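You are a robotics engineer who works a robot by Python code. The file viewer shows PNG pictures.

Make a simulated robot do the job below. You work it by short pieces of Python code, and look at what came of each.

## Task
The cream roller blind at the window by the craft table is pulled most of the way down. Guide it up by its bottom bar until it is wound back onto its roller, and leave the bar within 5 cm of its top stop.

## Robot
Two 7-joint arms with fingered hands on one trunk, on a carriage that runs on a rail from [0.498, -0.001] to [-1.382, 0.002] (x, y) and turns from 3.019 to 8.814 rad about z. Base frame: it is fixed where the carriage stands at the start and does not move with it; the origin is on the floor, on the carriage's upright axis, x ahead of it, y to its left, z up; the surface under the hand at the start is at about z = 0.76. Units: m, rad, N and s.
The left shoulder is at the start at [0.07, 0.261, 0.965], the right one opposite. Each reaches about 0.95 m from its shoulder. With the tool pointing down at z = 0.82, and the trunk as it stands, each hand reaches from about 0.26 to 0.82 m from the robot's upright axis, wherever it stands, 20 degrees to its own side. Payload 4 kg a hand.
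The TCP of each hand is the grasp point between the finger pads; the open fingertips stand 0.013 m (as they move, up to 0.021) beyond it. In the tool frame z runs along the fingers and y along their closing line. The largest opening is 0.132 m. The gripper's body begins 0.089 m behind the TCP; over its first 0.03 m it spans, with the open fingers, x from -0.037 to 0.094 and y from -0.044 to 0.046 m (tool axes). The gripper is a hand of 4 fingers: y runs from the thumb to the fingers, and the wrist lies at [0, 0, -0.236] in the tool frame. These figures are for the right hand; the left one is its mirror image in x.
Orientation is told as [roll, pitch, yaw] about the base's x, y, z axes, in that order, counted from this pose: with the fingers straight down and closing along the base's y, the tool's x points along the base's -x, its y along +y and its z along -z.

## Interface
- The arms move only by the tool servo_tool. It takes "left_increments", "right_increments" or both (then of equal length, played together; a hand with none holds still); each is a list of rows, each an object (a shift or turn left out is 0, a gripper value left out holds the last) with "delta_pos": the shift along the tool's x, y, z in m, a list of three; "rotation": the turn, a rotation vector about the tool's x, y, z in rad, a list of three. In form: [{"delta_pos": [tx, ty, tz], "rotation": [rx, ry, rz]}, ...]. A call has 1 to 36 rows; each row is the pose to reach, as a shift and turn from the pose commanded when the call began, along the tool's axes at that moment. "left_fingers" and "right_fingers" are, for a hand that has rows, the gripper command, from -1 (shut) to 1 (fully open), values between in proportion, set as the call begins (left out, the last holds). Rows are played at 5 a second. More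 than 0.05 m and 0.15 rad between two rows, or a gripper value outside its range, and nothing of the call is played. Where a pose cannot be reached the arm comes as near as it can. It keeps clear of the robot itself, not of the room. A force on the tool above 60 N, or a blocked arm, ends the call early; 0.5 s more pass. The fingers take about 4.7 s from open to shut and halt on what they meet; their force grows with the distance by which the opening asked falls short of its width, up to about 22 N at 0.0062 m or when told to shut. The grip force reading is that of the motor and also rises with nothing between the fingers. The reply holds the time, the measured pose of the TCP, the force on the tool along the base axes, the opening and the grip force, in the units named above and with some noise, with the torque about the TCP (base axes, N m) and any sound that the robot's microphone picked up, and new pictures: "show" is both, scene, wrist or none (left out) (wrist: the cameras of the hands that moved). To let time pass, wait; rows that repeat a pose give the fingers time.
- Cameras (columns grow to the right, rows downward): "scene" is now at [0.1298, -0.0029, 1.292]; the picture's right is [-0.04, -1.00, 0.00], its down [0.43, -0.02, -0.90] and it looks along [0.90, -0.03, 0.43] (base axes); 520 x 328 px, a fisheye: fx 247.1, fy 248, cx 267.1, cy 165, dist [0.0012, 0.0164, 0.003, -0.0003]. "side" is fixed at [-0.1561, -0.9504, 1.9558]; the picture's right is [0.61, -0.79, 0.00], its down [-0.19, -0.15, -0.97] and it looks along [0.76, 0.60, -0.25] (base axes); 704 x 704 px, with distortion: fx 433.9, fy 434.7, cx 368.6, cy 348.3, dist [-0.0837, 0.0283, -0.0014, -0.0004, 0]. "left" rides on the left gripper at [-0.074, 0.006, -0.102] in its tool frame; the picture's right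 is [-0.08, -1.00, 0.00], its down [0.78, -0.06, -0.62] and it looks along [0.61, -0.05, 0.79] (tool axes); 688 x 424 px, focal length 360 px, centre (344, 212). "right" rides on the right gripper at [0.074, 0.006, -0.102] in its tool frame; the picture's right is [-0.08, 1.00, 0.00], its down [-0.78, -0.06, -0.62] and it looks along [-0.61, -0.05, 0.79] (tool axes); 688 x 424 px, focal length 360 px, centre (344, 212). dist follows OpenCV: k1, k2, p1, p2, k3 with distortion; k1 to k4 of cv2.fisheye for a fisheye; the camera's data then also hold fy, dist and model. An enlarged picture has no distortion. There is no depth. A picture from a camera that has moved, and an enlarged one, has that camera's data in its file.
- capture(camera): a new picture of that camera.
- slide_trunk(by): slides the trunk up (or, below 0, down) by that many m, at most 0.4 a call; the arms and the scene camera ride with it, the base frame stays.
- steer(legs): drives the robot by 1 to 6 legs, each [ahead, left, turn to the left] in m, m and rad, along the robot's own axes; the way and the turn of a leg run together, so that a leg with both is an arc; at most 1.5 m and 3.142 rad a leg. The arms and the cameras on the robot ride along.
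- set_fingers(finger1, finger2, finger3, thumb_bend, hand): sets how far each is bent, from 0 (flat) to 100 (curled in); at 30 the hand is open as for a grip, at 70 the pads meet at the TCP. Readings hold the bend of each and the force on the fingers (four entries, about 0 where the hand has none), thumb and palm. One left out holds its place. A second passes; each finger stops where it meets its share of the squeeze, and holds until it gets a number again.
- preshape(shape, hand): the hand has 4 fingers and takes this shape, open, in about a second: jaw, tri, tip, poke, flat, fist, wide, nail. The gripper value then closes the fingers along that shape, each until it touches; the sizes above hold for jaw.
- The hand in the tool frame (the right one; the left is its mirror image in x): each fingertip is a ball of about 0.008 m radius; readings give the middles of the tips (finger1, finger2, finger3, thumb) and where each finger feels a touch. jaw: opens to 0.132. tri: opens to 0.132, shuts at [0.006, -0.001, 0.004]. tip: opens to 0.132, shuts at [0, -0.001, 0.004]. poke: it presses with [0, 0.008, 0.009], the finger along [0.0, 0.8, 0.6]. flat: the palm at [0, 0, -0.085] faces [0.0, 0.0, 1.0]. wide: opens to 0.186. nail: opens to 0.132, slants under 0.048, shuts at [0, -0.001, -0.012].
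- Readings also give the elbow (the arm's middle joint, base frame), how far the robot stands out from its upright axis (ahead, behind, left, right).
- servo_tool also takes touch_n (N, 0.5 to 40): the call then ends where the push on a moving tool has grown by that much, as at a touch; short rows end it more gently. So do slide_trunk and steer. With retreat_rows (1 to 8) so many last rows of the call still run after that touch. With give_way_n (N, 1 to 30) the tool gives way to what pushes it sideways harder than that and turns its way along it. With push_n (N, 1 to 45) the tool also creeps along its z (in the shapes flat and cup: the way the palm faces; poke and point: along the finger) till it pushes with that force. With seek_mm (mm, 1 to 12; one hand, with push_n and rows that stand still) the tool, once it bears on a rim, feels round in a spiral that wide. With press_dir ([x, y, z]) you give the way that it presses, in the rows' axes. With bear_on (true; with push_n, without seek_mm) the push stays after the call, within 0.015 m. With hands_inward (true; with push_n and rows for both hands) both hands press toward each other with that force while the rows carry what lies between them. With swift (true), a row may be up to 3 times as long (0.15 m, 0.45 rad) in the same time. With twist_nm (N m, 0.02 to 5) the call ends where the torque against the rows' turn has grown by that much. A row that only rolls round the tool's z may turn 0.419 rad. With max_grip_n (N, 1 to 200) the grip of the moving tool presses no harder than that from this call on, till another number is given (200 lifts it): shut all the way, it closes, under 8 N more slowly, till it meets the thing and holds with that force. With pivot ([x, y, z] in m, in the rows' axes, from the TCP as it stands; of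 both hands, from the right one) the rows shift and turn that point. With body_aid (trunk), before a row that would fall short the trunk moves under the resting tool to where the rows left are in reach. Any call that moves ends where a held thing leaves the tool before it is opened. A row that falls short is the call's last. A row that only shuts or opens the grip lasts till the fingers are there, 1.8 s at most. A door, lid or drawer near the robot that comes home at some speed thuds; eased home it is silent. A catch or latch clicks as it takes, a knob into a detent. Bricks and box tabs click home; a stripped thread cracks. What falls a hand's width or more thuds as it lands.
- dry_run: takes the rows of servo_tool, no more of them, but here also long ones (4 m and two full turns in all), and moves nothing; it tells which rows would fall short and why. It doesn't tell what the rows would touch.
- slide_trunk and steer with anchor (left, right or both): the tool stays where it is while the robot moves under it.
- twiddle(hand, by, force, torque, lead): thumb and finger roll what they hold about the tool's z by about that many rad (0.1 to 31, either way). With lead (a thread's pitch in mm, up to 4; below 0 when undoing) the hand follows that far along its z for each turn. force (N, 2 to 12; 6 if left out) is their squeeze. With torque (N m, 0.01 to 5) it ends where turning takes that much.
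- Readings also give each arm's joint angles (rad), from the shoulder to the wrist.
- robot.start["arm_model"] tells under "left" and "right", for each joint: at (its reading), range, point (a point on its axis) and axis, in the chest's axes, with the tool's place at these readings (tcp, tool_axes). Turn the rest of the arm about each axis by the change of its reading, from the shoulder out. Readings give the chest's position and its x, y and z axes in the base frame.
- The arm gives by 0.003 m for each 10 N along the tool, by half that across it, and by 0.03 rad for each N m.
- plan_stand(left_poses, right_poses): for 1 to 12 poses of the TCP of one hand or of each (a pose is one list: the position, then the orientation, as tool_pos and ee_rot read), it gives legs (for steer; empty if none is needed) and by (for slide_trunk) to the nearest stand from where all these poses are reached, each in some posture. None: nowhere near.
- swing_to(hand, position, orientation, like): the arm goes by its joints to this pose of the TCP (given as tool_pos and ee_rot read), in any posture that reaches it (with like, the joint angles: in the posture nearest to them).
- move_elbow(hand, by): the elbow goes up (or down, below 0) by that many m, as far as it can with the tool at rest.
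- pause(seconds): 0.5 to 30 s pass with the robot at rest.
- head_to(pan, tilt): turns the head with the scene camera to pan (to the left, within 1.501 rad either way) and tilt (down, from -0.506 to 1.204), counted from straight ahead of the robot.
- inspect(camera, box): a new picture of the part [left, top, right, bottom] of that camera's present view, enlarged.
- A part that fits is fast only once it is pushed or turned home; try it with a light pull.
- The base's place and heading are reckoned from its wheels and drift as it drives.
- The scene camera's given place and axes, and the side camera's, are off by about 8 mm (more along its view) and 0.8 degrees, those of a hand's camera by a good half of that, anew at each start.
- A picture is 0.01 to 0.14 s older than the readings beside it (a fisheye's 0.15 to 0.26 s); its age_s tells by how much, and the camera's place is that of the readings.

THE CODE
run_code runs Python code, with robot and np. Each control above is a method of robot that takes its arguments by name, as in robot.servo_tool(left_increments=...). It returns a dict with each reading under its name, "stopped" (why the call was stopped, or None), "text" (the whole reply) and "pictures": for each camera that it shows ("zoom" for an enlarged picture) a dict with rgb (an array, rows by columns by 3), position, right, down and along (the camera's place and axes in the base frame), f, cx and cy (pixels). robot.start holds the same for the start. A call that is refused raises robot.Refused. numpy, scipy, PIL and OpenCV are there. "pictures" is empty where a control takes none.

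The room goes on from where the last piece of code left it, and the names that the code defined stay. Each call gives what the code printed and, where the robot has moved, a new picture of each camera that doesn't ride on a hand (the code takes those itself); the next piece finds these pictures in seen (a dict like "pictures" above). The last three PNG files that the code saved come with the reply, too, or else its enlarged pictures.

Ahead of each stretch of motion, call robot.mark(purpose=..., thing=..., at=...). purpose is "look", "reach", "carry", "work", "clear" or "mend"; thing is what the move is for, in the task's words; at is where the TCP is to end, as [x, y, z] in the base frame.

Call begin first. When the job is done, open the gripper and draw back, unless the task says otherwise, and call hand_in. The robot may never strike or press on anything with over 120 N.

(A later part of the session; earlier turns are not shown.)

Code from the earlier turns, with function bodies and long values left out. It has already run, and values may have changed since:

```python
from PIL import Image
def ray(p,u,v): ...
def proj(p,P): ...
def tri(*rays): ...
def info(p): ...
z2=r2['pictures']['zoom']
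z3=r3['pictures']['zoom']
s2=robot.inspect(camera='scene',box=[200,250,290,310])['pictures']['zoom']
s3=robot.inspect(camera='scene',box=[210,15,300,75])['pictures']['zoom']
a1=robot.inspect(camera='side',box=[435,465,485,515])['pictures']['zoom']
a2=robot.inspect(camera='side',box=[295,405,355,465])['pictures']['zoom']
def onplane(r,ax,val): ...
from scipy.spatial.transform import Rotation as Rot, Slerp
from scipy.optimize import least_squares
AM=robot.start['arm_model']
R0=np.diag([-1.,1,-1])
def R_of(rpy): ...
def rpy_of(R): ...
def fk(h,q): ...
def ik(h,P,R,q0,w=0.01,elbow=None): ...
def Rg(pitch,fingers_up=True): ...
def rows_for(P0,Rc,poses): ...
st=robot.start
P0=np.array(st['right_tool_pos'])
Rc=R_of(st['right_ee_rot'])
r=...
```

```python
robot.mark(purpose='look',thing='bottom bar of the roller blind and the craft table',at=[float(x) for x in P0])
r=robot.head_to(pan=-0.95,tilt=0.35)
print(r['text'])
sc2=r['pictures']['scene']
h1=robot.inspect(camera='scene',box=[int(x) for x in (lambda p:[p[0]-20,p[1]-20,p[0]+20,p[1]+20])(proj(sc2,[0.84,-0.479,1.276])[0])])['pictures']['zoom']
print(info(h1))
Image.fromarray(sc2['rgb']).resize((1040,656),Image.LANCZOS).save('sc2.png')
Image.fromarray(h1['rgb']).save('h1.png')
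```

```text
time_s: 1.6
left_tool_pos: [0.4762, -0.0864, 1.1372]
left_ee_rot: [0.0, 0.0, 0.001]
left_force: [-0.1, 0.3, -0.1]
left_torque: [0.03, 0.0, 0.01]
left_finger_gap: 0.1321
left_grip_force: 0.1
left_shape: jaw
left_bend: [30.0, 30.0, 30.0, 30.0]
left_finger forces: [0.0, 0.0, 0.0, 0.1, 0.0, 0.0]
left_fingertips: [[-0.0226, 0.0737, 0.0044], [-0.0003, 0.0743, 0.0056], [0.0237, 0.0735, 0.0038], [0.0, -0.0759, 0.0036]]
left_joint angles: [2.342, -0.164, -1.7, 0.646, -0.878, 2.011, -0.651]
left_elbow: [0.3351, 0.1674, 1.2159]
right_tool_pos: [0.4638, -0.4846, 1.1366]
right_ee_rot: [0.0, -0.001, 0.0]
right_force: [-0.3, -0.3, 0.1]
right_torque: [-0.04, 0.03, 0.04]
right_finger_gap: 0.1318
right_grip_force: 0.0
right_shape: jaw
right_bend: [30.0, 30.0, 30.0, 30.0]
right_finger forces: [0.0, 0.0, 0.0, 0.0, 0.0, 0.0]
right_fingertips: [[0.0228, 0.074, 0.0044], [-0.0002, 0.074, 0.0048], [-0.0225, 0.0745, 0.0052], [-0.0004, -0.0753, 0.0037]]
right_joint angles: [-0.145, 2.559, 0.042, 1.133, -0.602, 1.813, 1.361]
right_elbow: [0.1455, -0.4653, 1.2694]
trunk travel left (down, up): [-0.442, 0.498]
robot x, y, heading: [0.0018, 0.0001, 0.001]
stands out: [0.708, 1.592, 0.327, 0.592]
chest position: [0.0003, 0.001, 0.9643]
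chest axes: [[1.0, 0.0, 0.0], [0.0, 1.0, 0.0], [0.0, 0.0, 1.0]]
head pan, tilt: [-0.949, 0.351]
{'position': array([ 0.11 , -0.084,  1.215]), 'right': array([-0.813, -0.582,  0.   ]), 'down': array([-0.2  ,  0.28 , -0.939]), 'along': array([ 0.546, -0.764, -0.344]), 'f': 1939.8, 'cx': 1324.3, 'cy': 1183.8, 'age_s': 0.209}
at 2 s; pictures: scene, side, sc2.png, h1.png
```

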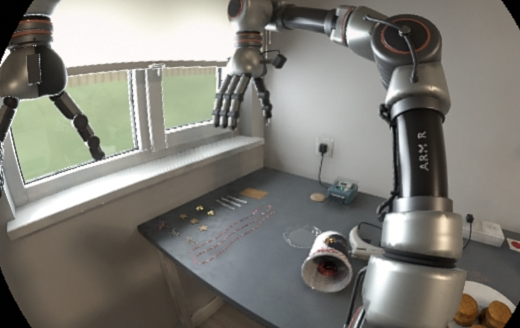

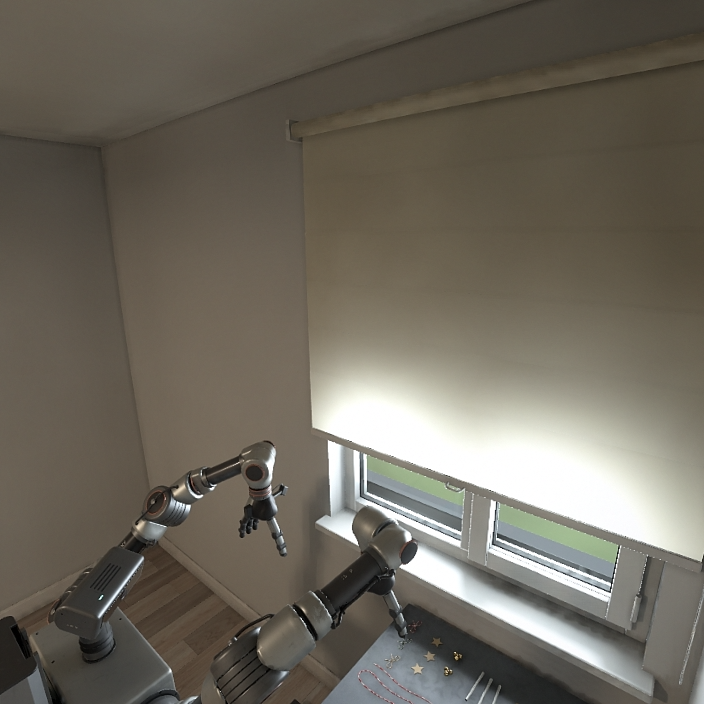

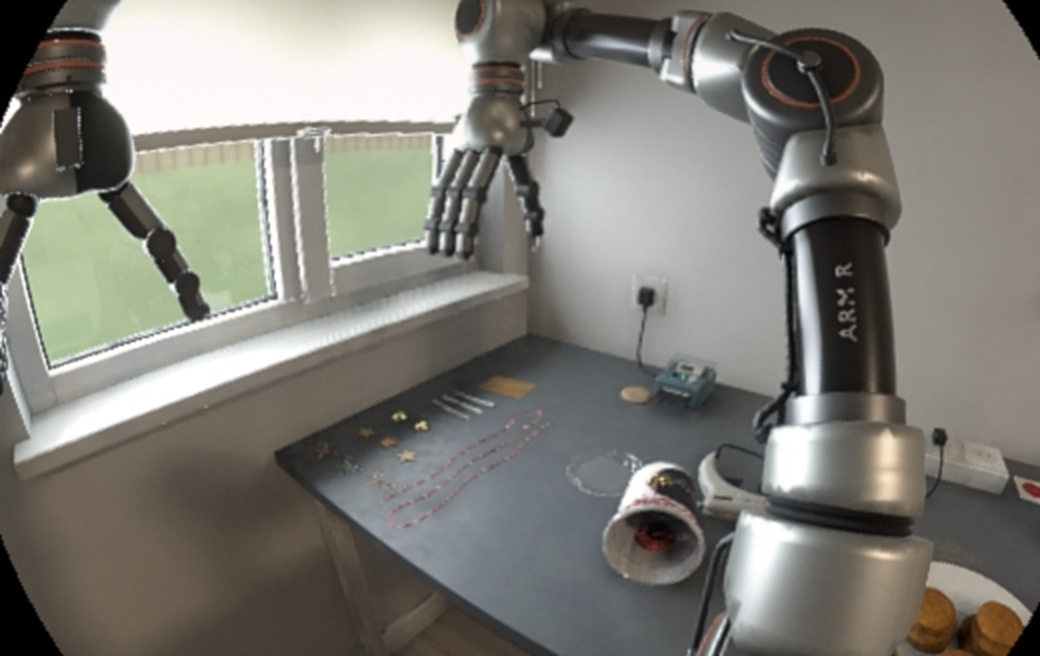

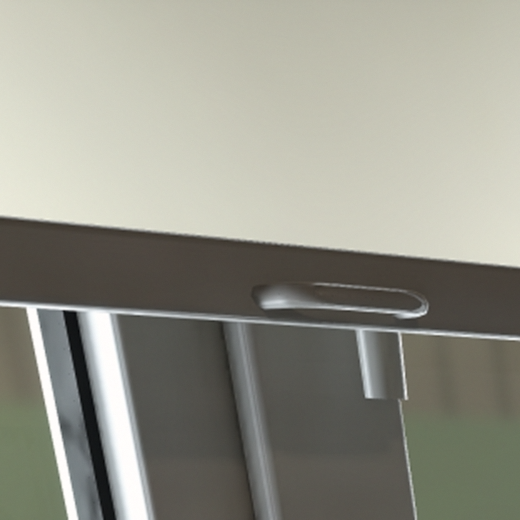

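```python
lp=robot.start['pictures']['left']
print('pot rim centre',tri(ray(sc2,326,272),ray(lp,592,218)))
o,d1=ray(sc2,301.5,272);o,d2=ray(sc2,352,272);print('ang',np.arccos(d1@d2))
print('handle L',tri(ray(a1,182,250),ray(h1,265,297)),onplane(ray(h1,265,297),0,0.853))
print('sill',tri(ray(sc2,9,233),ray(z3,46,358)))
def path(Pa,Ra,Pb,Rb,n,smooth=True):
    s=np.arange(1,n+1)/n
    if smooth: s=0.5*s+0.5*(3*s**2-2*s**3)
    rv=Rot.from_matrix(Ra.T@Rb).as_rotvec()
    return [(np.array(Pa)+(np.array(Pb)-np.array(Pa))*t,Ra@Rot.from_rotvec(rv*t).as_matrix()) for t in s]
chest=np.array([0,0,0.9643])
for fu in (True,False):
    G=Rg(28,fu)
    ps=path(P0,Rc,[0.37,-0.48,1.255],G,22)
    q=np.array(st['right_joint angles'])
    for P,R in ps:
        q,ep,er,el=ik('right',P-chest,R,q)
    print(fu,q,ep,er,el+chest)
    for P in ([0.43,-0.48,1.276],[0.43,-0.48,1.23],[0.43,-0.48,1.4],[0.43,-0.48,1.55],[0.43,-0.48,1.65],[0.43,-0.48,1.73]):
        q,ep,er,el=ik('right',P-chest,R,q);print(P,q,round(ep,4),el+chest)
    print(robot.dry_run(right_increments=rows_for(P0,Rc,ps+[(np.array([0.43,-0.48,z]),G) for z in (1.276,1.23,1.4,1.6,1.7,1.72,1.73,1.74,1.75)]))['text'])
L0=np.array(st['left_tool_pos']);RL=R_of(st['left_ee_rot'])
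for Lt,yaw in (([0.25,0.40,1.10],0.8),([0.25,0.42,1.137],0.0),([0.26,0.2,1.137],0.3),([0.26,0.3,1.137],0.5)):
    pl=path(L0,RL,Lt,R_of([0,0,yaw]),22)
    q=np.array(st['left_joint angles'])
    for P,R in pl:
        q,ep,er,el=ik('left',P-chest,R,q)
    print(Lt,q,ep,er,el+chest)
    print(robot.dry_run(left_increments=rows_for(L0,RL,pl))['text'])
```

```text
pot rim centre (array([ 0.233, -0.484,  0.812]), [0.0011250590477440562, 0.0011250590477439519])
ang 0.19759115944700995
handle L (array([ 0.839, -0.464,  1.279]), [0.008452229510236314, 0.008452229510236341]) [ 0.853 -0.478  1.273]
sill (array([0.816, 0.055, 0.928]), [0.007388949940829225, 0.007388949940829243])
True [ 1.399  2.245 -0.972  2.374 -0.527 -0.322  2.439] 6.70772057493161e-06 2.6146793292471914e-05 [-0.136 -0.568  1.018]
[0.43, -0.48, 1.276] [ 1.138  2.102 -0.77   2.272 -0.454 -0.423  2.368] 0.0 [-0.075 -0.593  1.056]
[0.43, -0.48, 1.23] [ 1.255  2.092 -0.975  2.325 -0.616 -0.464  2.429] 0.0 [-0.08  -0.597  1.032]
[0.43, -0.48, 1.4] [ 0.797  2.263 -0.322  2.    -0.335 -0.247  2.549] 0.0001 [-0.074 -0.554  1.146]
[0.43, -0.48, 1.55] [ 0.503  2.42  -0.005  1.549 -0.142  0.033  2.562] 0.0 [-0.037 -0.507  1.224]
[0.43, -0.48, 1.65] [0.282 2.556 0.111 1.119 0.015 0.28  2.533] 0.0001 [ 0.013 -0.464  1.273]
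[0.43, -0.48, 1.73] [-0.177  2.566  1.177  0.382 -1.005  0.767  2.826] 0.0101 [ 0.14  -0.44   1.285]
right hand would fall short: row 30, 31 (row 30: joint 5 at its end (1 is at the shoulder); short by 0.01 m and 0.0 rad; the last pose is in reach with the trunk moved by 0.1 m; with body_aid the robot looks for a place from which the rows are in reach)
right fingertips at the last pose, as now bent (base frame): [[0.4, -0.457, 1.818], [0.4, -0.48, 1.818], [0.4, -0.503, 1.818], [0.469, -0.48, 1.686]]
False [ 1.466  2.198 -0.61   2.327 -2.345  0.327  1.318] 6.873073449010117e-06 2.3086677879753536e-05 [-0.13  -0.573  1.011]
[0.43, -0.48, 1.276] [ 1.331  1.971 -0.49   2.22  -2.396  0.448  1.245] 0.0 [-0.051 -0.61   1.022]
[0.43, -0.48, 1.23] [ 1.506  1.994 -0.724  2.336 -2.585  0.459  1.384] 0.0 [-0.062 -0.609  0.996]
[0.43, -0.48, 1.4] [ 0.77   2.335 -0.046  1.913 -2.315  0.214  1.53 ] 0.0001 [-0.086 -0.531  1.17 ]
[0.43, -0.48, 1.55] [ 0.332  2.173  0.566  1.373 -1.359  0.445  0.321] 0.0002 [ 0.022 -0.559  1.185]
[0.43, -0.48, 1.65] [ 0.067  2.348  0.814  0.928 -1.038  0.567 -0.036] 0.0001 [ 0.073 -0.511  1.243]
[0.43, -0.48, 1.73] [-0.201  2.566  1.299  0.369 -1.119  0.79  -0.308] 0.01 [ 0.144 -0.439  1.285]
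right hand would fall short: row 30, 31 (row 30: joint 5 at its end (1 is at the shoulder); short by 0.01 m and 0.0 rad; the last pose is in reach with the trunk moved by 0.1 m; with body_aid the robot looks for a place from which the rows are in reach)
right fingertips at the last pose, as now bent (base frame): [[0.469, -0.503, 1.688], [0.469, -0.48, 1.688], [0.469, -0.457, 1.688], [0.399, -0.48, 1.819]]
[0.25, 0.4, 1.1] [ 2.967  1.17  -2.14   1.959 -0.796  2.007  0.069] 0.06924478735452526 0.05953771901216461 [0.116 0.594 1.128]
left hand would fall short: row 18, 19, 20, 21, 22 (row 18: joint 1, 6 at its end (1 is at the shoulder); short by 0.019 m and 0.035 rad; another posture of the arm reaches the last pose; with body_aid the robot looks for a place from which the rows are in reach)
left fingertips at the last pose, as now bent (base frame): [[0.214, 0.468, 1.095], [0.197, 0.452, 1.095], [0.181, 0.435, 1.095], [0.305, 0.347, 1.096]]
[0.25, 0.42, 1.137] [ 2.967  1.138 -2.138  1.87  -0.799  2.007 -0.781] 0.0972441260362447 0.09955018093615914 [0.118 0.588 1.139]
left hand would fall short: row 16, 17, 18, 19, 20, 21, 22 (row 16: joint 1, 6 at its end (1 is at the shoulder); short by 0.006 m and 0.0 rad; another posture of the arm reaches the last pose; with body_aid the robot looks for a place from which the rows are in reach)
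left fingertips at the last pose, as now bent (base frame): [[0.274, 0.494, 1.132], [0.251, 0.494, 1.132], [0.228, 0.494, 1.132], [0.25, 0.344, 1.133]]
[0.26, 0.2, 1.137] [ 2.572  0.749 -1.548  1.818 -0.618  2.001  0.032] 1.1905331792371127e-06 1.2695613616988736e-06 [0.228 0.492 1.212]
every row is in reach
left fingertips at the last pose, as now bent (base frame): [[0.261, 0.278, 1.132], [0.239, 0.271, 1.132], [0.217, 0.264, 1.132], [0.283, 0.127, 1.133]]
[0.26, 0.3, 1.137] [ 2.967  0.953 -2.07   1.852 -0.637  2.007 -0.149] 0.014555657569378544 0.01853134840921221 [0.126 0.549 1.196]
left hand would fall short: row 21, 22 (row 21: joint 1, 6 at its end (1 is at the shoulder); short by 0.009 m and 0.0 rad; another posture of the arm reaches the last pose; with body_aid the robot looks for a place from which the rows are in reach)
left fingertips at the last pose, as now bent (base frame): [[0.245, 0.376, 1.132], [0.225, 0.365, 1.132], [0.205, 0.354, 1.132], [0.297, 0.233, 1.133]]
at 2 s; pictures: scene, side
```

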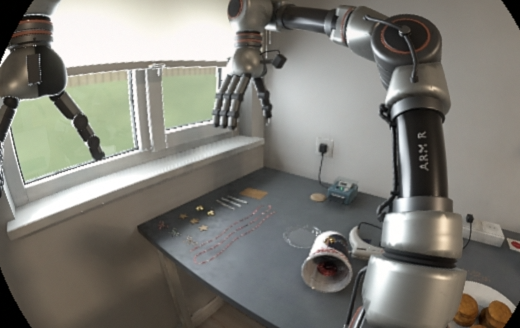

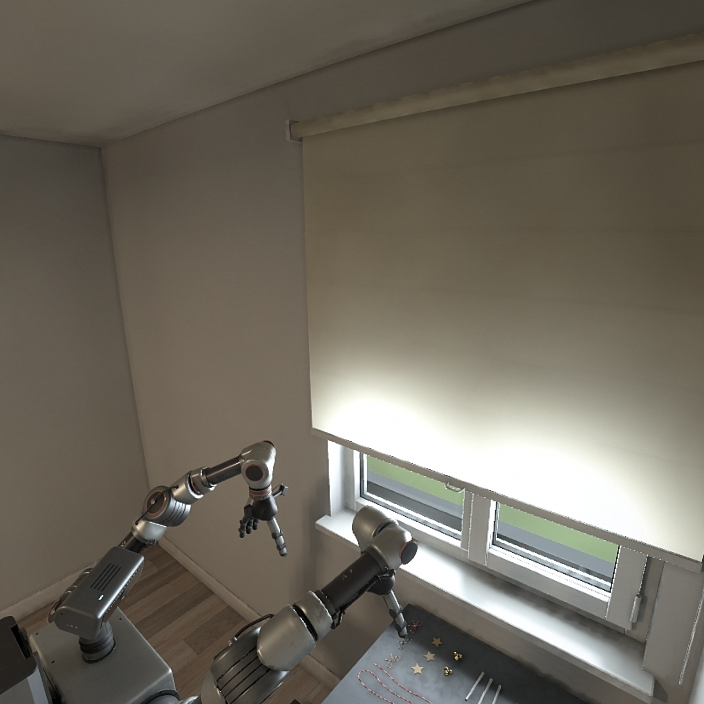

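```python
for fu in (True,False):
  for bx in (0.40,0.43):
    G=Rg(24,fu);x=0.83-bx
    ps=path(P0,Rc,[x-0.065,-0.485,1.255],G,18)
    lift=[(np.array([x,-0.485,z]),Rg(p,fu)) for z,p in ((1.276,24),(1.23,24),(1.4,28),(1.5,31),(1.6,34),(1.7,37),(1.72,37),(1.73,37),(1.74,37),(1.75,37),(1.76,37),(1.77,37),(1.78,37))]
    print(fu,bx,robot.dry_run(right_increments=rows_for(P0,Rc,ps+lift))['text'].split('\n')[0])
print([(i+19,l[0][2]) for i,l in enumerate(lift)])
```

```text
True 0.4 right hand would fall short: row 28, 29, 30, 31 (row 28: joint 2 at its end (1 is at the shoulder); short by 0.009 m and 0.0 rad; the last pose is in reach with the trunk moved by 0.1 m; with body_aid the robot looks for a place from which the rows are in reach)
True 0.43 right hand would fall short: row 28, 29, 30, 31 (row 28: joint 2 at its end (1 is at the shoulder); short by 0.004 m and 0.0 rad; the last pose is in reach with the trunk moved by 0.1 m; with body_aid the robot looks for a place from which the rows are in reach)
False 0.4 right hand would fall short: row 29, 30, 31 (row 29: joint 4 at its end (1 is at the shoulder); short by 0.006 m and 0.0 rad; the last pose is in reach with the trunk moved by 0.1 m; with body_aid the robot looks for a place from which the rows are in reach)
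False 0.43 right hand would fall short: row 30, 31 (row 30: joint 4 at its end (1 is at the shoulder); short by 0.009 m and 0.0 rad; the last pose is in reach with the trunk moved by 0.1 m; with body_aid the robot looks for a place from which the rows are in reach)
[(19, np.float64(1.276)), (20, np.float64(1.23)), (21, np.float64(1.4)), (22, np.float64(1.5)), (23, np.float64(1.6)), (24, np.float64(1.7)), (25, np.float64(1.72)), (26, np.float64(1.73)), (27, np.float64(1.74)), (28, np.float64(1.75)), (29, np.float64(1.76)), (30, np.float64(1.77)), (31, np.float64(1.78))]
at 2 s; pictures: scene, side
```

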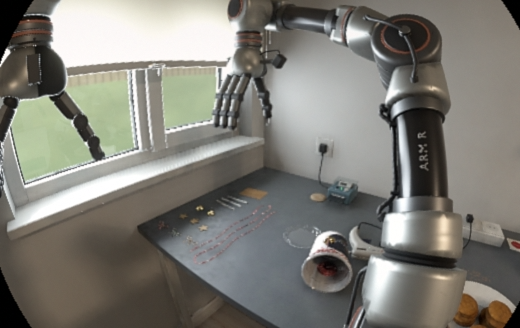

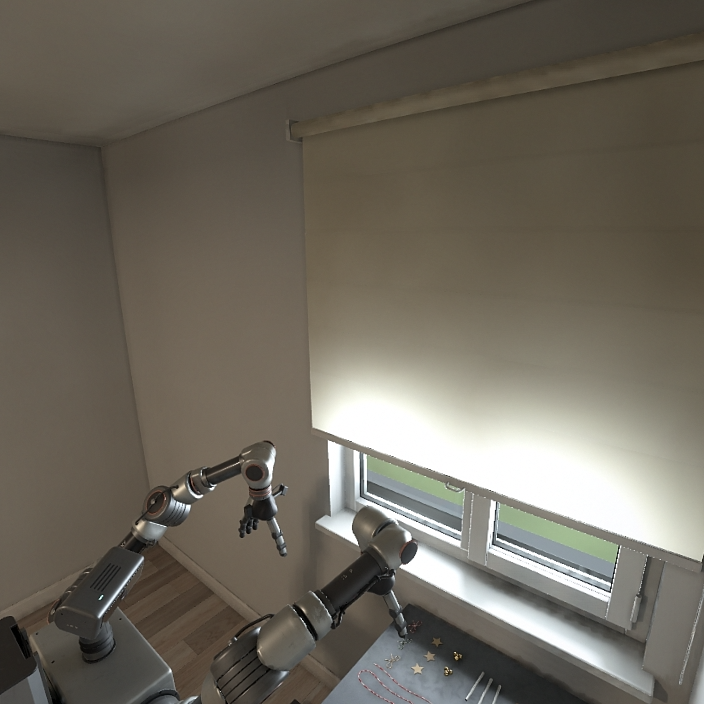

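```python
G=Rg(24,False)
pre=np.array([0.345,-0.485,1.262])
pr=path(P0,Rc,pre,G,23)
pl=path(L0,RL,[0.255,0.2,1.137],R_of([0,0,0.3]),23)
rr=rows_for(P0,Rc,pr);rl=rows_for(L0,RL,pl)
d=robot.dry_run(right_increments=rr,left_increments=rl);print(d['text'])
def brief(r):
    for k in ('stopped','time_s','right_tool_pos','right_ee_rot','right_force','right_torque','right_finger_gap','right_grip_force','right_bend','right_finger forces','right_fingertips','right_joint angles','right_elbow','trunk travel left (down, up)','robot x, y, heading'):
        print(k,r.get(k))
    for k in r:
        if k not in robot.start and k!='text': print('*',k,r[k])
if 'fall short' not in d['text']:
    robot.mark(purpose='reach',thing='bottom bar of the roller blind',at=[0.83,-0.485,1.276])
    r=robot.servo_tool(right_increments=rr,left_increments=rl,right_fingers=-0.25,show='wrist')
    print(r['text'])
    w0=r['pictures']['right'];Image.fromarray(w0['rgb']).save('w0.png')
```

```text
every row is in reach
left fingertips at the last pose, as now bent (base frame): [[0.256, 0.278, 1.132], [0.234, 0.271, 1.132], [0.212, 0.264, 1.132], [0.278, 0.127, 1.133]]
right fingertips at the last pose, as now bent (base frame): [[0.379, -0.508, 1.197], [0.379, -0.485, 1.197], [0.379, -0.462, 1.197], [0.318, -0.485, 1.333]]
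time_s: 6.6
left_tool_pos: [0.2552, 0.2001, 1.136]
left_ee_rot: [0.001, 0.001, 0.297]
left_force: [-0.2, 0.1, 1.2]
left_torque: [0.0, 0.0, 0.01]
left_finger_gap: 0.1321
left_grip_force: 0.0
left_shape: jaw
left_bend: [30.0, 30.0, 30.0, 30.0]
left_finger forces: [0.0, 0.0, 0.0, 0.1, 0.0, 0.0]
left_fingertips: [[-0.0226, 0.0737, 0.0044], [-0.0003, 0.0743, 0.0056], [0.0237, 0.0735, 0.0038], [0.0, -0.0759, 0.0036]]
left_joint angles: [2.628, 0.757, -1.613, 1.831, -0.595, 1.977, -0.002]
left_elbow: [0.2131, 0.4953, 1.2163]
right_tool_pos: [0.344, -0.4848, 1.2623]
right_ee_rot: [-1.99, -0.001, 1.573]
right_force: [0.4, 0.8, -0.7]
right_torque: [-0.01, 0.0, 0.01]
right_finger_gap: 0.05
right_grip_force: 0.0
right_shape: jaw
right_bend: [55.0, 55.0, 55.0, 55.0]
right_finger forces: [0.1, 0.0, 0.0, 0.0, 0.0, 0.1]
right_fingertips: [[0.0235, 0.0319, 0.005], [-0.0001, 0.0322, 0.0058], [-0.0223, 0.0325, 0.0049], [0.0003, -0.034, 0.0031]]
right_joint angles: [1.791, 2.094, -0.789, 2.232, -1.717, 0.482, 0.576]
right_elbow: [-0.0949, -0.593, 0.951]
left joints allow a turn about the tool's z of: [2.967, -3.142]
right joints allow a turn about the tool's z of: [2.443, -5.061]
trunk travel left (down, up): [-0.442, 0.498]
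robot x, y, heading: [0.0018, 0.0001, 0.001]
stands out: [0.708, 1.592, 0.564, 0.669]
chest position: [0.0002, 0.0011, 0.9638]
chest axes: [[1.0, 0.0, 0.0001], [0.0, 1.0, -0.0001], [-0.0001, 0.0001, 1.0]]
head pan, tilt: [-0.949, 0.351]
at 7 s; pictures: scene, side, w0.png
```

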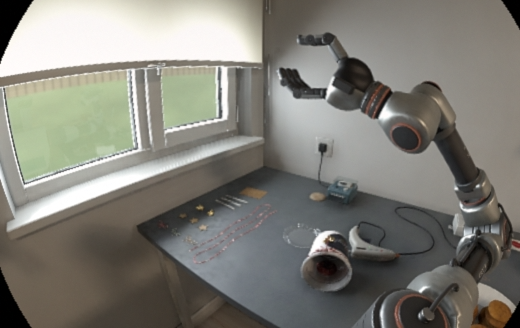

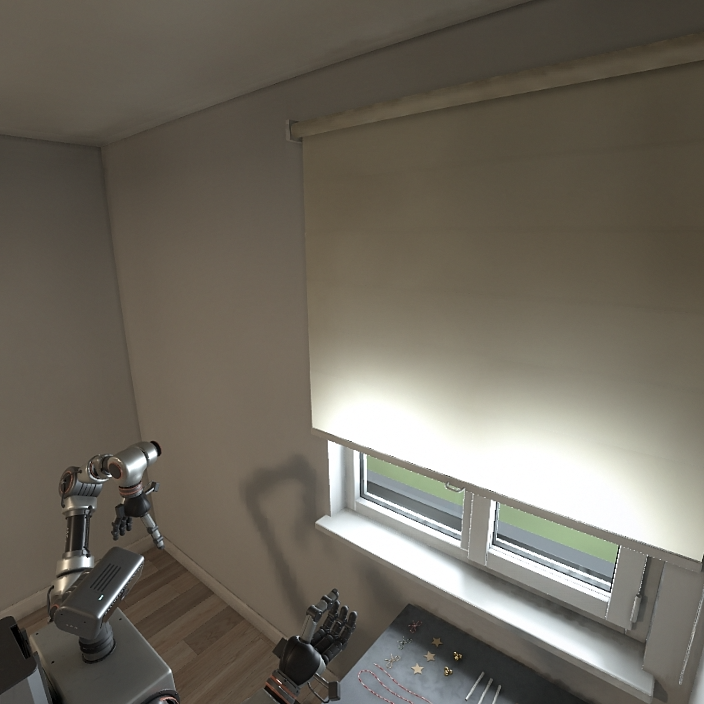

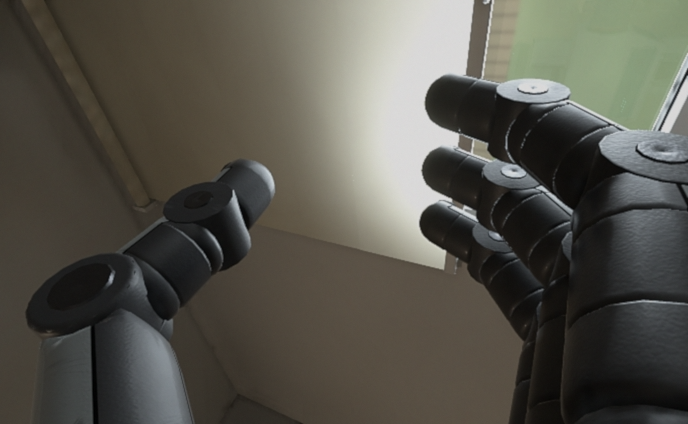

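```python
robot.mark(purpose='reach',thing='bottom bar of the roller blind',at=[0.765,-0.485,1.262])
r=robot.move_elbow(hand='right',by=0.07)
brief(r)
if r['right_elbow'][2]>0.995:
    r=robot.steer(legs=[[0.418,0,0]])
    brief(r)
    w1=robot.capture(camera='right')['pictures']['right'];Image.fromarray(w1['rgb']).save('w1.png')
    print(info(w1),proj(w1,[0.83,-0.485,1.276]))
```

```text
stopped None
time_s 7.8
right_tool_pos [0.3445, -0.4852, 1.2618]
right_ee_rot [-1.99, -0.001, 1.573]
right_force [0.0, -1.0, -0.9]
right_torque [0.03, -0.02, 0.01]
right_finger_gap 0.05
right_grip_force 0.1
right_bend [55.0, 55.0, 55.0, 55.0]
right_finger forces [0.0, 0.1, 0.0, 0.0, 0.0, 0.1]
right_fingertips [[0.0235, 0.0319, 0.005], [-0.0001, 0.0322, 0.0058], [-0.0223, 0.0325, 0.0049], [0.0003, -0.034, 0.0031]]
right_joint angles [1.464, 2.295, -0.663, 2.234, -1.744, 0.208, 0.742]
right_elbow [-0.1592, -0.5543, 1.0168]
trunk travel left (down, up) [-0.442, 0.498]
robot x, y, heading [0.0018, 0.0001, 0.001]
stopped None
time_s 10.8
right_tool_pos [0.7664, -0.4861, 1.2635]
right_ee_rot [-1.99, -0.001, 1.572]
right_force [-0.3, -0.7, -0.3]
right_torque [0.01, 0.01, -0.04]
right_finger_gap 0.05
right_grip_force 0.0
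right_bend [55.0, 55.0, 55.0, 55.0]
right_finger forces [0.1, 0.0, 0.0, 0.0, 0.0, 0.0]
right_fingertips [[0.0235, 0.0319, 0.005], [-0.0001, 0.0322, 0.0058], [-0.0223, 0.0325, 0.0049], [0.0003, -0.034, 0.0031]]
right_joint angles [1.464, 2.295, -0.665, 2.234, -1.744, 0.208, 0.74]
right_elbow [0.2624, -0.5516, 1.0123]
trunk travel left (down, up) [-0.442, 0.498]
robot x, y, heading [0.4188, -0.0022, -0.004]
{'position': array([ 0.678, -0.561,  1.216]), 'right': array([ 0.403,  0.08 , -0.912]), 'down': array([-0.59 ,  0.785, -0.191]), 'along': array([0.7  , 0.615, 0.363]), 'f': 360.4, 'cx': 344.0, 'cy': 212.0, 'age_s': 0.051} [[370.002 126.327]]
at 11 s; pictures: scene, side, w1.png
```

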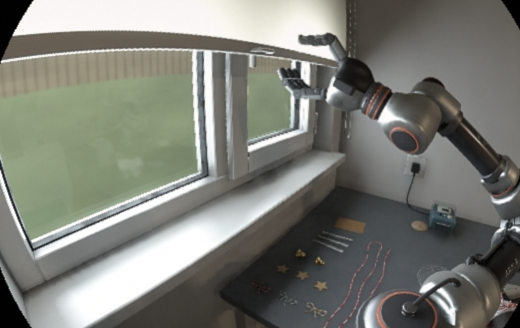

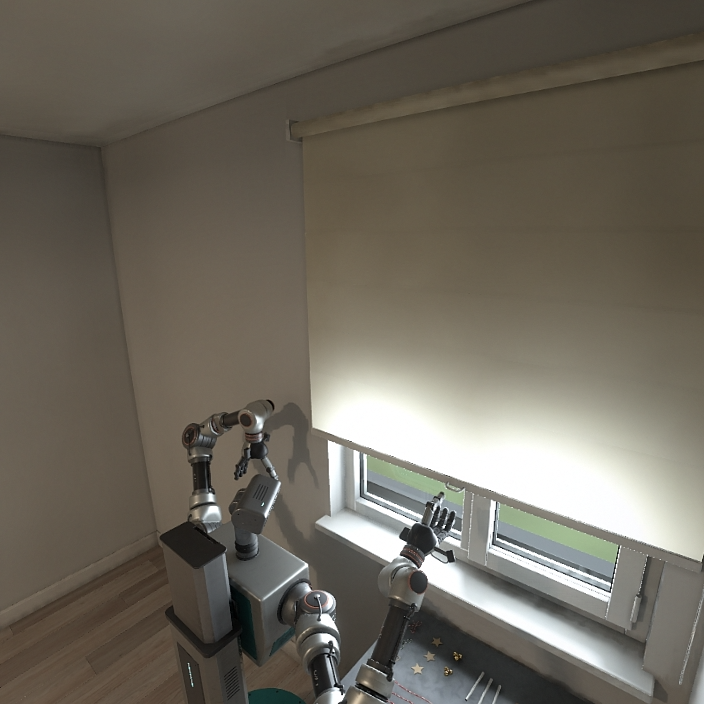

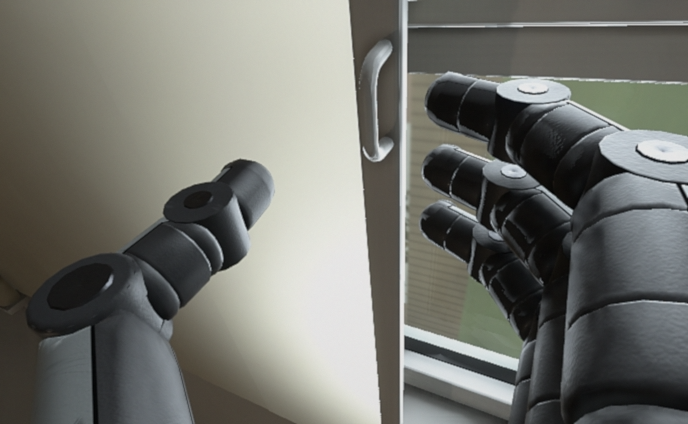

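```python
rs=r
Pm=np.array(r['right_tool_pos']);Rm=R_of(r['right_ee_rot'])
tips=Pm+np.array(r['right_fingertips'])@Rm.T
print(tips)
e1=robot.inspect(camera='scene',box=[240,20,330,110])['pictures']['zoom']
e2=robot.inspect(camera='side',box=[420,470,480,530])['pictures']['zoom']
e3=robot.inspect(camera='right',box=[210,10,490,260])['pictures']['zoom']
for e in (e1,e2,e3): print(info(e),e['rgb'].shape,'\n',proj(e,tips))
print(proj(w1,tips))
```

```text
[[ 0.784 -0.51   1.236]
 [ 0.785 -0.486  1.236]
 [ 0.784 -0.464  1.236]
 [ 0.755 -0.486  1.296]]
{'position': array([ 0.532, -0.085,  1.215]), 'right': array([-0.814, -0.581,  0.   ]), 'down': array([-0.2  ,  0.28 , -0.939]), 'along': array([ 0.545, -0.764, -0.344]), 'f': 1154.1, 'cx': 161.6, 'cy': 780.4, 'age_s': 0.214} (520, 520, 3) 
 [[266.577 298.095]
 [232.842 295.5  ]
 [201.942 294.789]
 [309.041 108.03 ]]
{'position': array([-0.156, -0.95 ,  1.956]), 'right': array([ 0.615, -0.789,  0.   ]), 'down': array([-0.194, -0.151, -0.969]), 'along': array([ 0.764,  0.596, -0.246]), 'f': 4867.5, 'cx': -577.2, 'cy': -1375.0, 'age_s': 0.092} (704, 704, 3) 
 [[390.099 509.614]
 [302.852 470.269]
 [219.623 439.578]
 [255.992 309.093]]
{'position': array([ 0.678, -0.561,  1.216]), 'right': array([ 0.403,  0.08 , -0.912]), 'down': array([-0.59 ,  0.785, -0.191]), 'along': array([0.7  , 0.615, 0.363]), 'f': 611.2, 'cx': 333.8, 'cy': 342.6, 'age_s': 0.051} (424, 688, 3) 
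 [[486.299 201.51 ]
 [478.601 303.927]
 [474.231 385.198]
 [165.115 330.592]]
[[433.923 128.805]
 [429.383 189.196]
 [426.806 237.118]
 [244.533 204.919]]
at 11 s; pictures: 061_zoom.png, 062_zoom.png, 063_zoom.png
```

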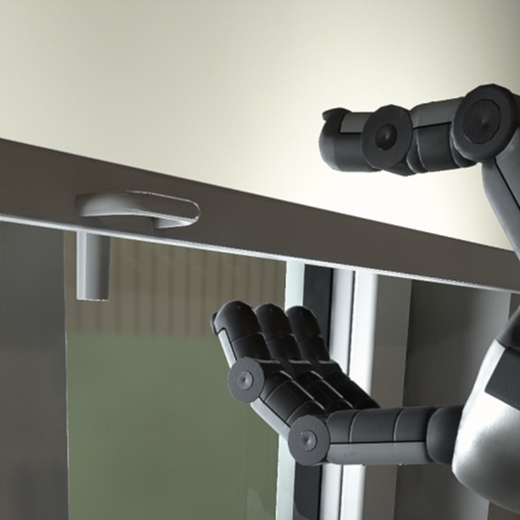

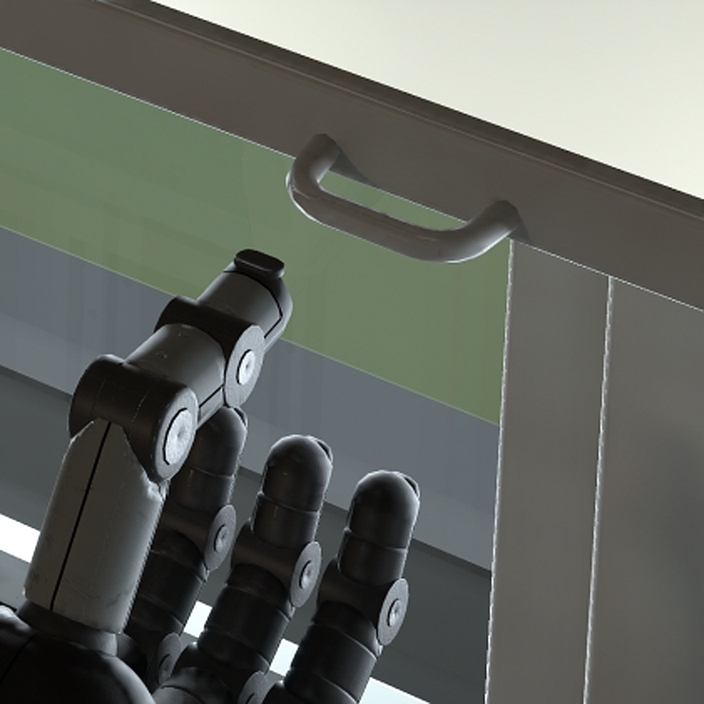

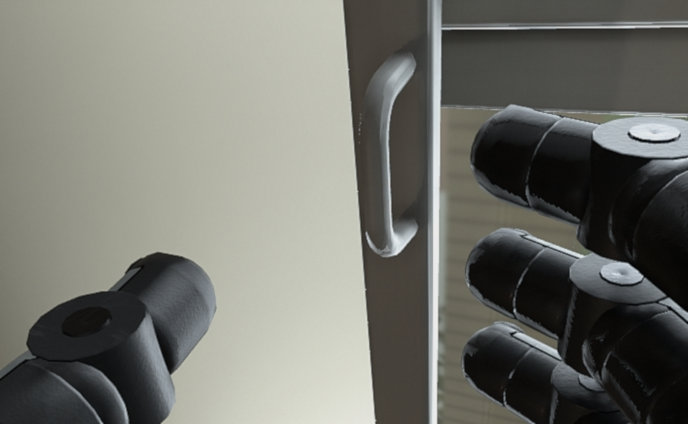

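```python
def adj(p,x):
    Rr=Rot.from_rotvec(x[3:]).as_matrix();B=np.stack([p['right'],p['down'],p['along']],1)
    B2=B@Rr;q=dict(p);q['position']=p['position']+B@x[:3];q['right'],q['down'],q['along']=B2.T
    return q
def calib(p,P,uv,sp,sr,spx):
    f=lambda x:np.concatenate([((proj(adj(p,x),P)-uv)/spx).ravel(),x[:3]/sp,x[3:]/sr])
    s=least_squares(f,np.zeros(6),diff_step=None);print(s.x*1000,(proj(adj(p,s.x),P)-uv).ravel());return s.x
x1=calib(e1,tips,np.array([(301,322),(269,322),(235,321),(342,146)]),0.008,0.014,3)
x2=calib(e2,tips,np.array([(387,503),(298,467),(214,436),(253,300)]),0.008,0.014,4)
x3=calib(e3,tips,np.array([(513,152),(502,266),(494,357),(172,296)]),0.005,0.008,3)
E1,E2,E3=adj(e1,x1),adj(e2,x2),adj(e3,x3)
np.set_printoptions(precision=4)
HL=tri(ray(E1,86,205),ray(E2,324,152),ray(E3,405,230));HR=tri(ray(E1,164,219),ray(E2,503,219),ray(E3,403,64))
print(HL,HR)
zh=(HL[0][2]+HR[0][2])/2
print('front rod',onplane(ray(E2,335,211),2,zh),onplane(ray(E2,420,242),2,zh))
xf=(HL[0][0]+HR[0][0])/2
print('bar bottom/top',onplane(ray(E3,429,150),0,xf),onplane(ray(E3,355,150),0,xf),onplane(ray(E1,130,234),0,xf),onplane(ray(E1,130,168),0,xf))
print('bar line',onplane(ray(E2,0,48),2,1.262),onplane(ray(E2,703,310),2,1.262))
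Z2=adj(z2,x2);S3=adj(s3,x1)
print('bracket top front',tri(ray(Z2,141,212),ray(S3,198,211)))
print('bracket bot front',tri(ray(Z2,150,353),ray(S3,196,257)))
print('bracket bot back',tri(ray(Z2,235,377),ray(S3,200,316)))
print('bar left bottom',tri(ray(adj(a2,x2),191,338),ray(adj(s2,x1),158,258)))
```

```text
[ -7.033  -2.12  -11.165   6.849 -12.808  -6.351] [-1.98   2.222 -2.27   0.32   2.307  1.289  1.274 -3.606]
[-0.464  2.916  0.905  0.965  1.298 -0.301] [-0.968  1.024  0.699 -2.22   1.39  -1.818 -1.086  3.056]
[-2.928  6.776  6.337 -1.424 -1.188  0.843] [-0.212  1.238 -0.465  0.93   0.872 -1.495 -0.293 -0.508]
(array([ 0.8495, -0.4557,  1.2787]), [0.0005469567149699721, 0.0009101270448623859, 0.0006380125561391477]) (array([ 0.8492, -0.5061,  1.2787]), [9.186532505887618e-05, 0.00035897263447933934, 0.0003843866000974511])
front rod [ 0.8268 -0.4715  1.2787] [ 0.8273 -0.4942  1.2787]
bar bottom/top [ 0.8493 -0.4826  1.271 ] [ 0.8493 -0.4808  1.2949] [ 0.8493 -0.4827  1.2711] [ 0.8493 -0.483   1.2951]
bar line [ 0.8661 -0.3519  1.262 ] [ 0.8675 -0.551   1.262 ]
bracket top front (array([0.8097, 0.1103, 2.309 ]), [0.0026769420792524972, 0.002676942079252834])
bracket bot front (array([0.8108, 0.1089, 2.2513]), [0.002251268106045541, 0.0022512681060451517])
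bracket bot back (array([0.8648, 0.1096, 2.2496]), [0.0012625385092774907, 0.0012625385092772494])
bar left bottom (array([0.857 , 0.1044, 1.2686]), [0.0026410070190371875, 0.0026410070190371433])
at 11 s; pictures: none, as the robot has not moved
```

```python
grip=np.array([0.8265,-0.481,1.2780])
robot.mark(purpose='reach',thing='bottom bar of the roller blind',at=grip.tolist())
rr=rows_for(Pm,Rm,path(Pm,Rm,grip,G,8))
r=robot.servo_tool(right_increments=rr,touch_n=5,show='wrist')
brief(r)
w2=r['pictures']['right'];Image.fromarray(w2['rgb']).save('w2.png')
f1=robot.inspect(camera='scene',box=[235,20,305,90])['pictures']['zoom'];Image.fromarray(f1['rgb']).save('f1.png')
f2=robot.inspect(camera='side',box=[420,460,480,520])['pictures']['zoom'];Image.fromarray(f2['rgb']).save('f2.png')
```

```text
stopped None
time_s 13.8
right_tool_pos [0.8263, -0.4813, 1.276]
right_ee_rot [-1.99, -0.001, 1.573]
right_force [-0.2, -0.2, -0.5]
right_torque [0.02, 0.01, -0.04]
right_finger_gap 0.05
right_grip_force 0.1
right_bend [55.0, 55.0, 55.0, 55.0]
right_finger forces [0.0, 0.0, 0.1, 0.0, 0.1, 0.0]
right_fingertips [[0.0235, 0.0319, 0.005], [-0.0001, 0.0322, 0.0058], [-0.0223, 0.0325, 0.0049], [0.0003, -0.034, 0.0031]]
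right_joint angles [1.457, 1.995, -0.559, 2.182, -2.021, 0.457, 0.887]
right_elbow [0.3567, -0.607, 1.0092]
trunk travel left (down, up) [-0.442, 0.498]
robot x, y, heading [0.4191, -0.0022, -0.004]
* right joints allow a turn about the tool's z of [2.269, -5.061]
at 14 s; pictures: scene, side, w2.png, f1.png, f2.png
```

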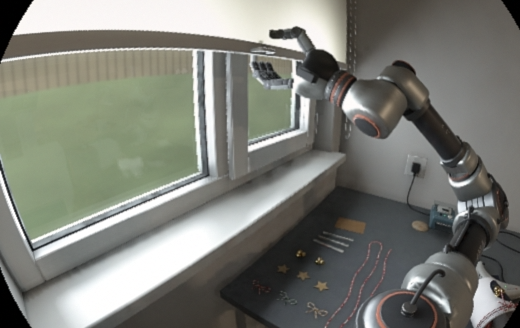

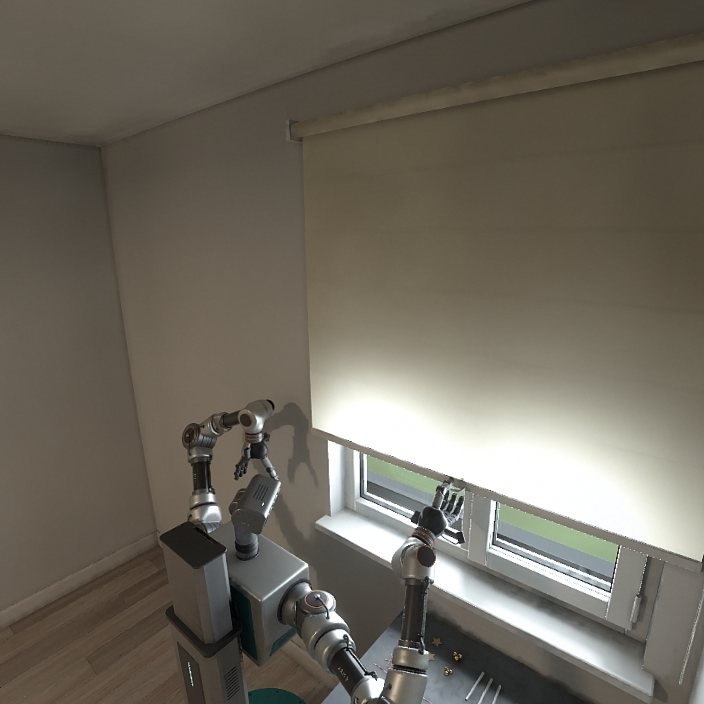

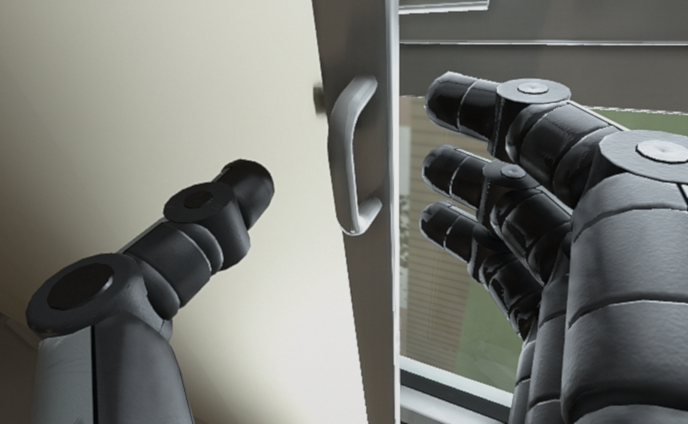

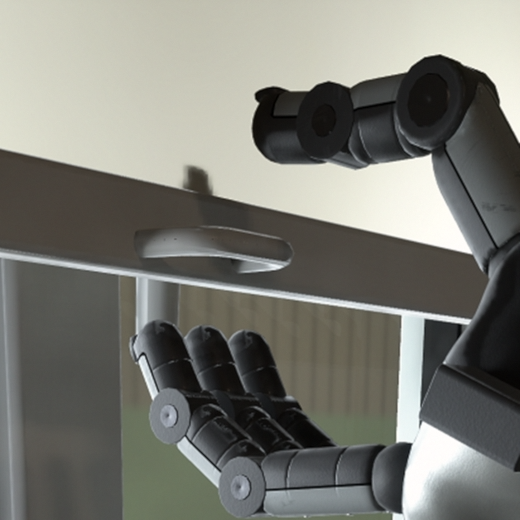

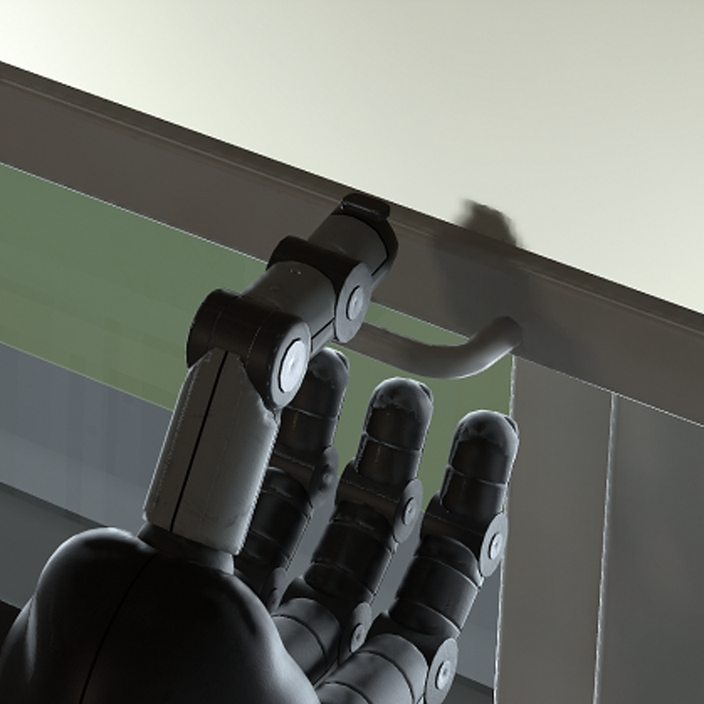

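```python
W2=adj(w2,x3)
print(proj(W2,[HL[0],HR[0],[0.827,-0.481,1.2787]]))
robot.mark(purpose='reach',thing='bottom bar of the roller blind',at=[0.8285,-0.481,1.278])
row={'delta_pos':[0,-0.0005,0.003]}
r=robot.servo_tool(right_increments=[row]*9,right_fingers=-1,show='wrist')
brief(r)
w3=r['pictures']['right'];Image.fromarray(w3['rgb']).save('w3.png')
f1=robot.inspect(camera='scene',box=[235,20,305,90])['pictures']['zoom'];Image.fromarray(f1['rgb']).save('f1.png')
```

```text
[[377.2923 198.0612]
 [373.295   76.9408]
 [352.5721 174.8703]]
stopped None
time_s 16.0
right_tool_pos [0.8278, -0.4816, 1.2784]
right_ee_rot [-1.99, -0.001, 1.572]
right_force [-0.6, 0.0, -1.6]
right_torque [-0.01, 0.02, -0.01]
right_finger_gap 0.0097
right_grip_force 0.1
right_bend [65.0, 69.0, 65.0, 67.0]
right_finger forces [0.1, 0.5, 0.1, 0.0, 0.0, 0.1]
right_fingertips [[0.0225, 0.0146, 0.0051], [0.0002, 0.0089, 0.0051], [-0.0227, 0.0152, 0.0053], [0.0005, -0.0134, 0.0027]]
right_joint angles [1.452, 1.984, -0.548, 2.176, -2.021, 0.468, 0.883]
right_elbow [0.362, -0.6089, 1.0081]
trunk travel left (down, up) [-0.442, 0.498]
robot x, y, heading [0.4191, -0.0022, -0.004]
* left_mean force [0.03, -0.01, -0.08]
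* right_mean force [0.05, -0.11, -0.54]
* right_touch [None, [0.0006, 0.0032, 0.0011], None, None]
* right joints allow a turn about the tool's z of [2.269, -5.061]
at 16 s; pictures: scene, side, w3.png, f1.png
```

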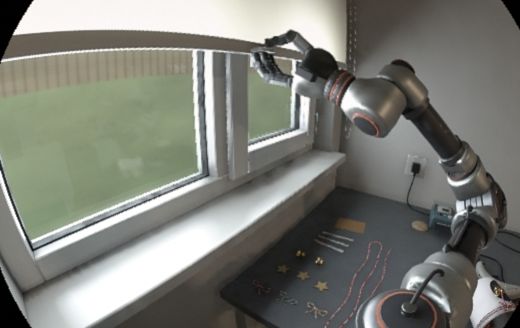

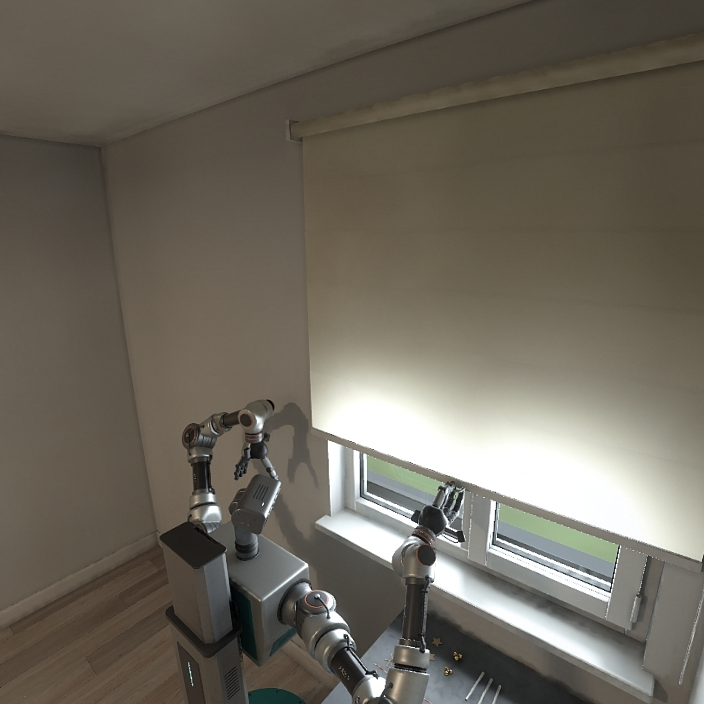

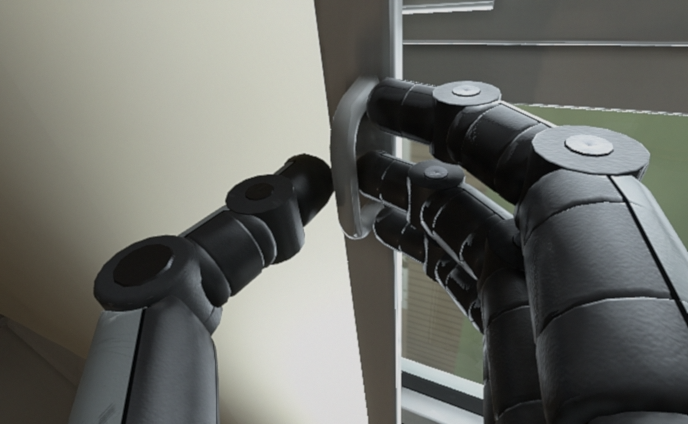

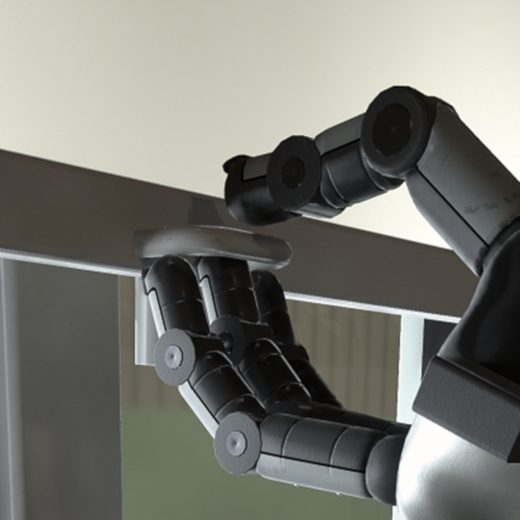

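```python
r=robot.pause(seconds=0.6)
brief(r)
if r['right_finger forces'][3]>5:
    robot.mark(purpose='work',thing='bottom bar of the roller blind',at=[0.828,-0.481,1.318])
    up=G.T@np.array([0,0,1.])
    r=robot.servo_tool(right_increments=[{'delta_pos':(up*0.005*i).tolist()} for i in range(1,9)],touch_n=20,show='wrist')
    print('---');brief(r)
    w3=r['pictures']['right'];Image.fromarray(w3['rgb']).save('w3.png')
```

```text
stopped None
time_s 16.7
right_tool_pos [0.8302, -0.482, 1.2792]
right_ee_rot [-1.985, -0.001, 1.572]
right_force [2.8, -0.1, 0.2]
right_torque [0.04, 0.16, -0.02]
right_finger_gap 0.0069
right_grip_force 21.5
right_bend [68.0, 71.0, 68.0, 69.0]
right_finger forces [6.6, 4.9, 5.4, 0.1, 16.5, 0.1]
right_fingertips [[0.0233, 0.0125, 0.0051], [0.0005, 0.0044, 0.0051], [-0.0233, 0.014, 0.004], [-0.0001, -0.0102, 0.0037]]
right_joint angles [1.449, 1.981, -0.545, 2.173, -2.019, 0.469, 0.881]
right_elbow [0.3604, -0.6105, 1.0101]
trunk travel left (down, up) [-0.442, 0.498]
robot x, y, heading [0.4192, -0.0022, -0.004]
* left_mean force [-0.21, 0.09, -0.08]
* right_mean force [1.3, -0.08, 0.56]
* right_touch [[0.0243, 0.0077, 0.0073], [0.0008, 0.0024, -0.0001], [-0.0218, 0.0072, 0.0067], [-0.0002, -0.0035, -0.0006]]
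at 17 s; pictures: scene, side
```

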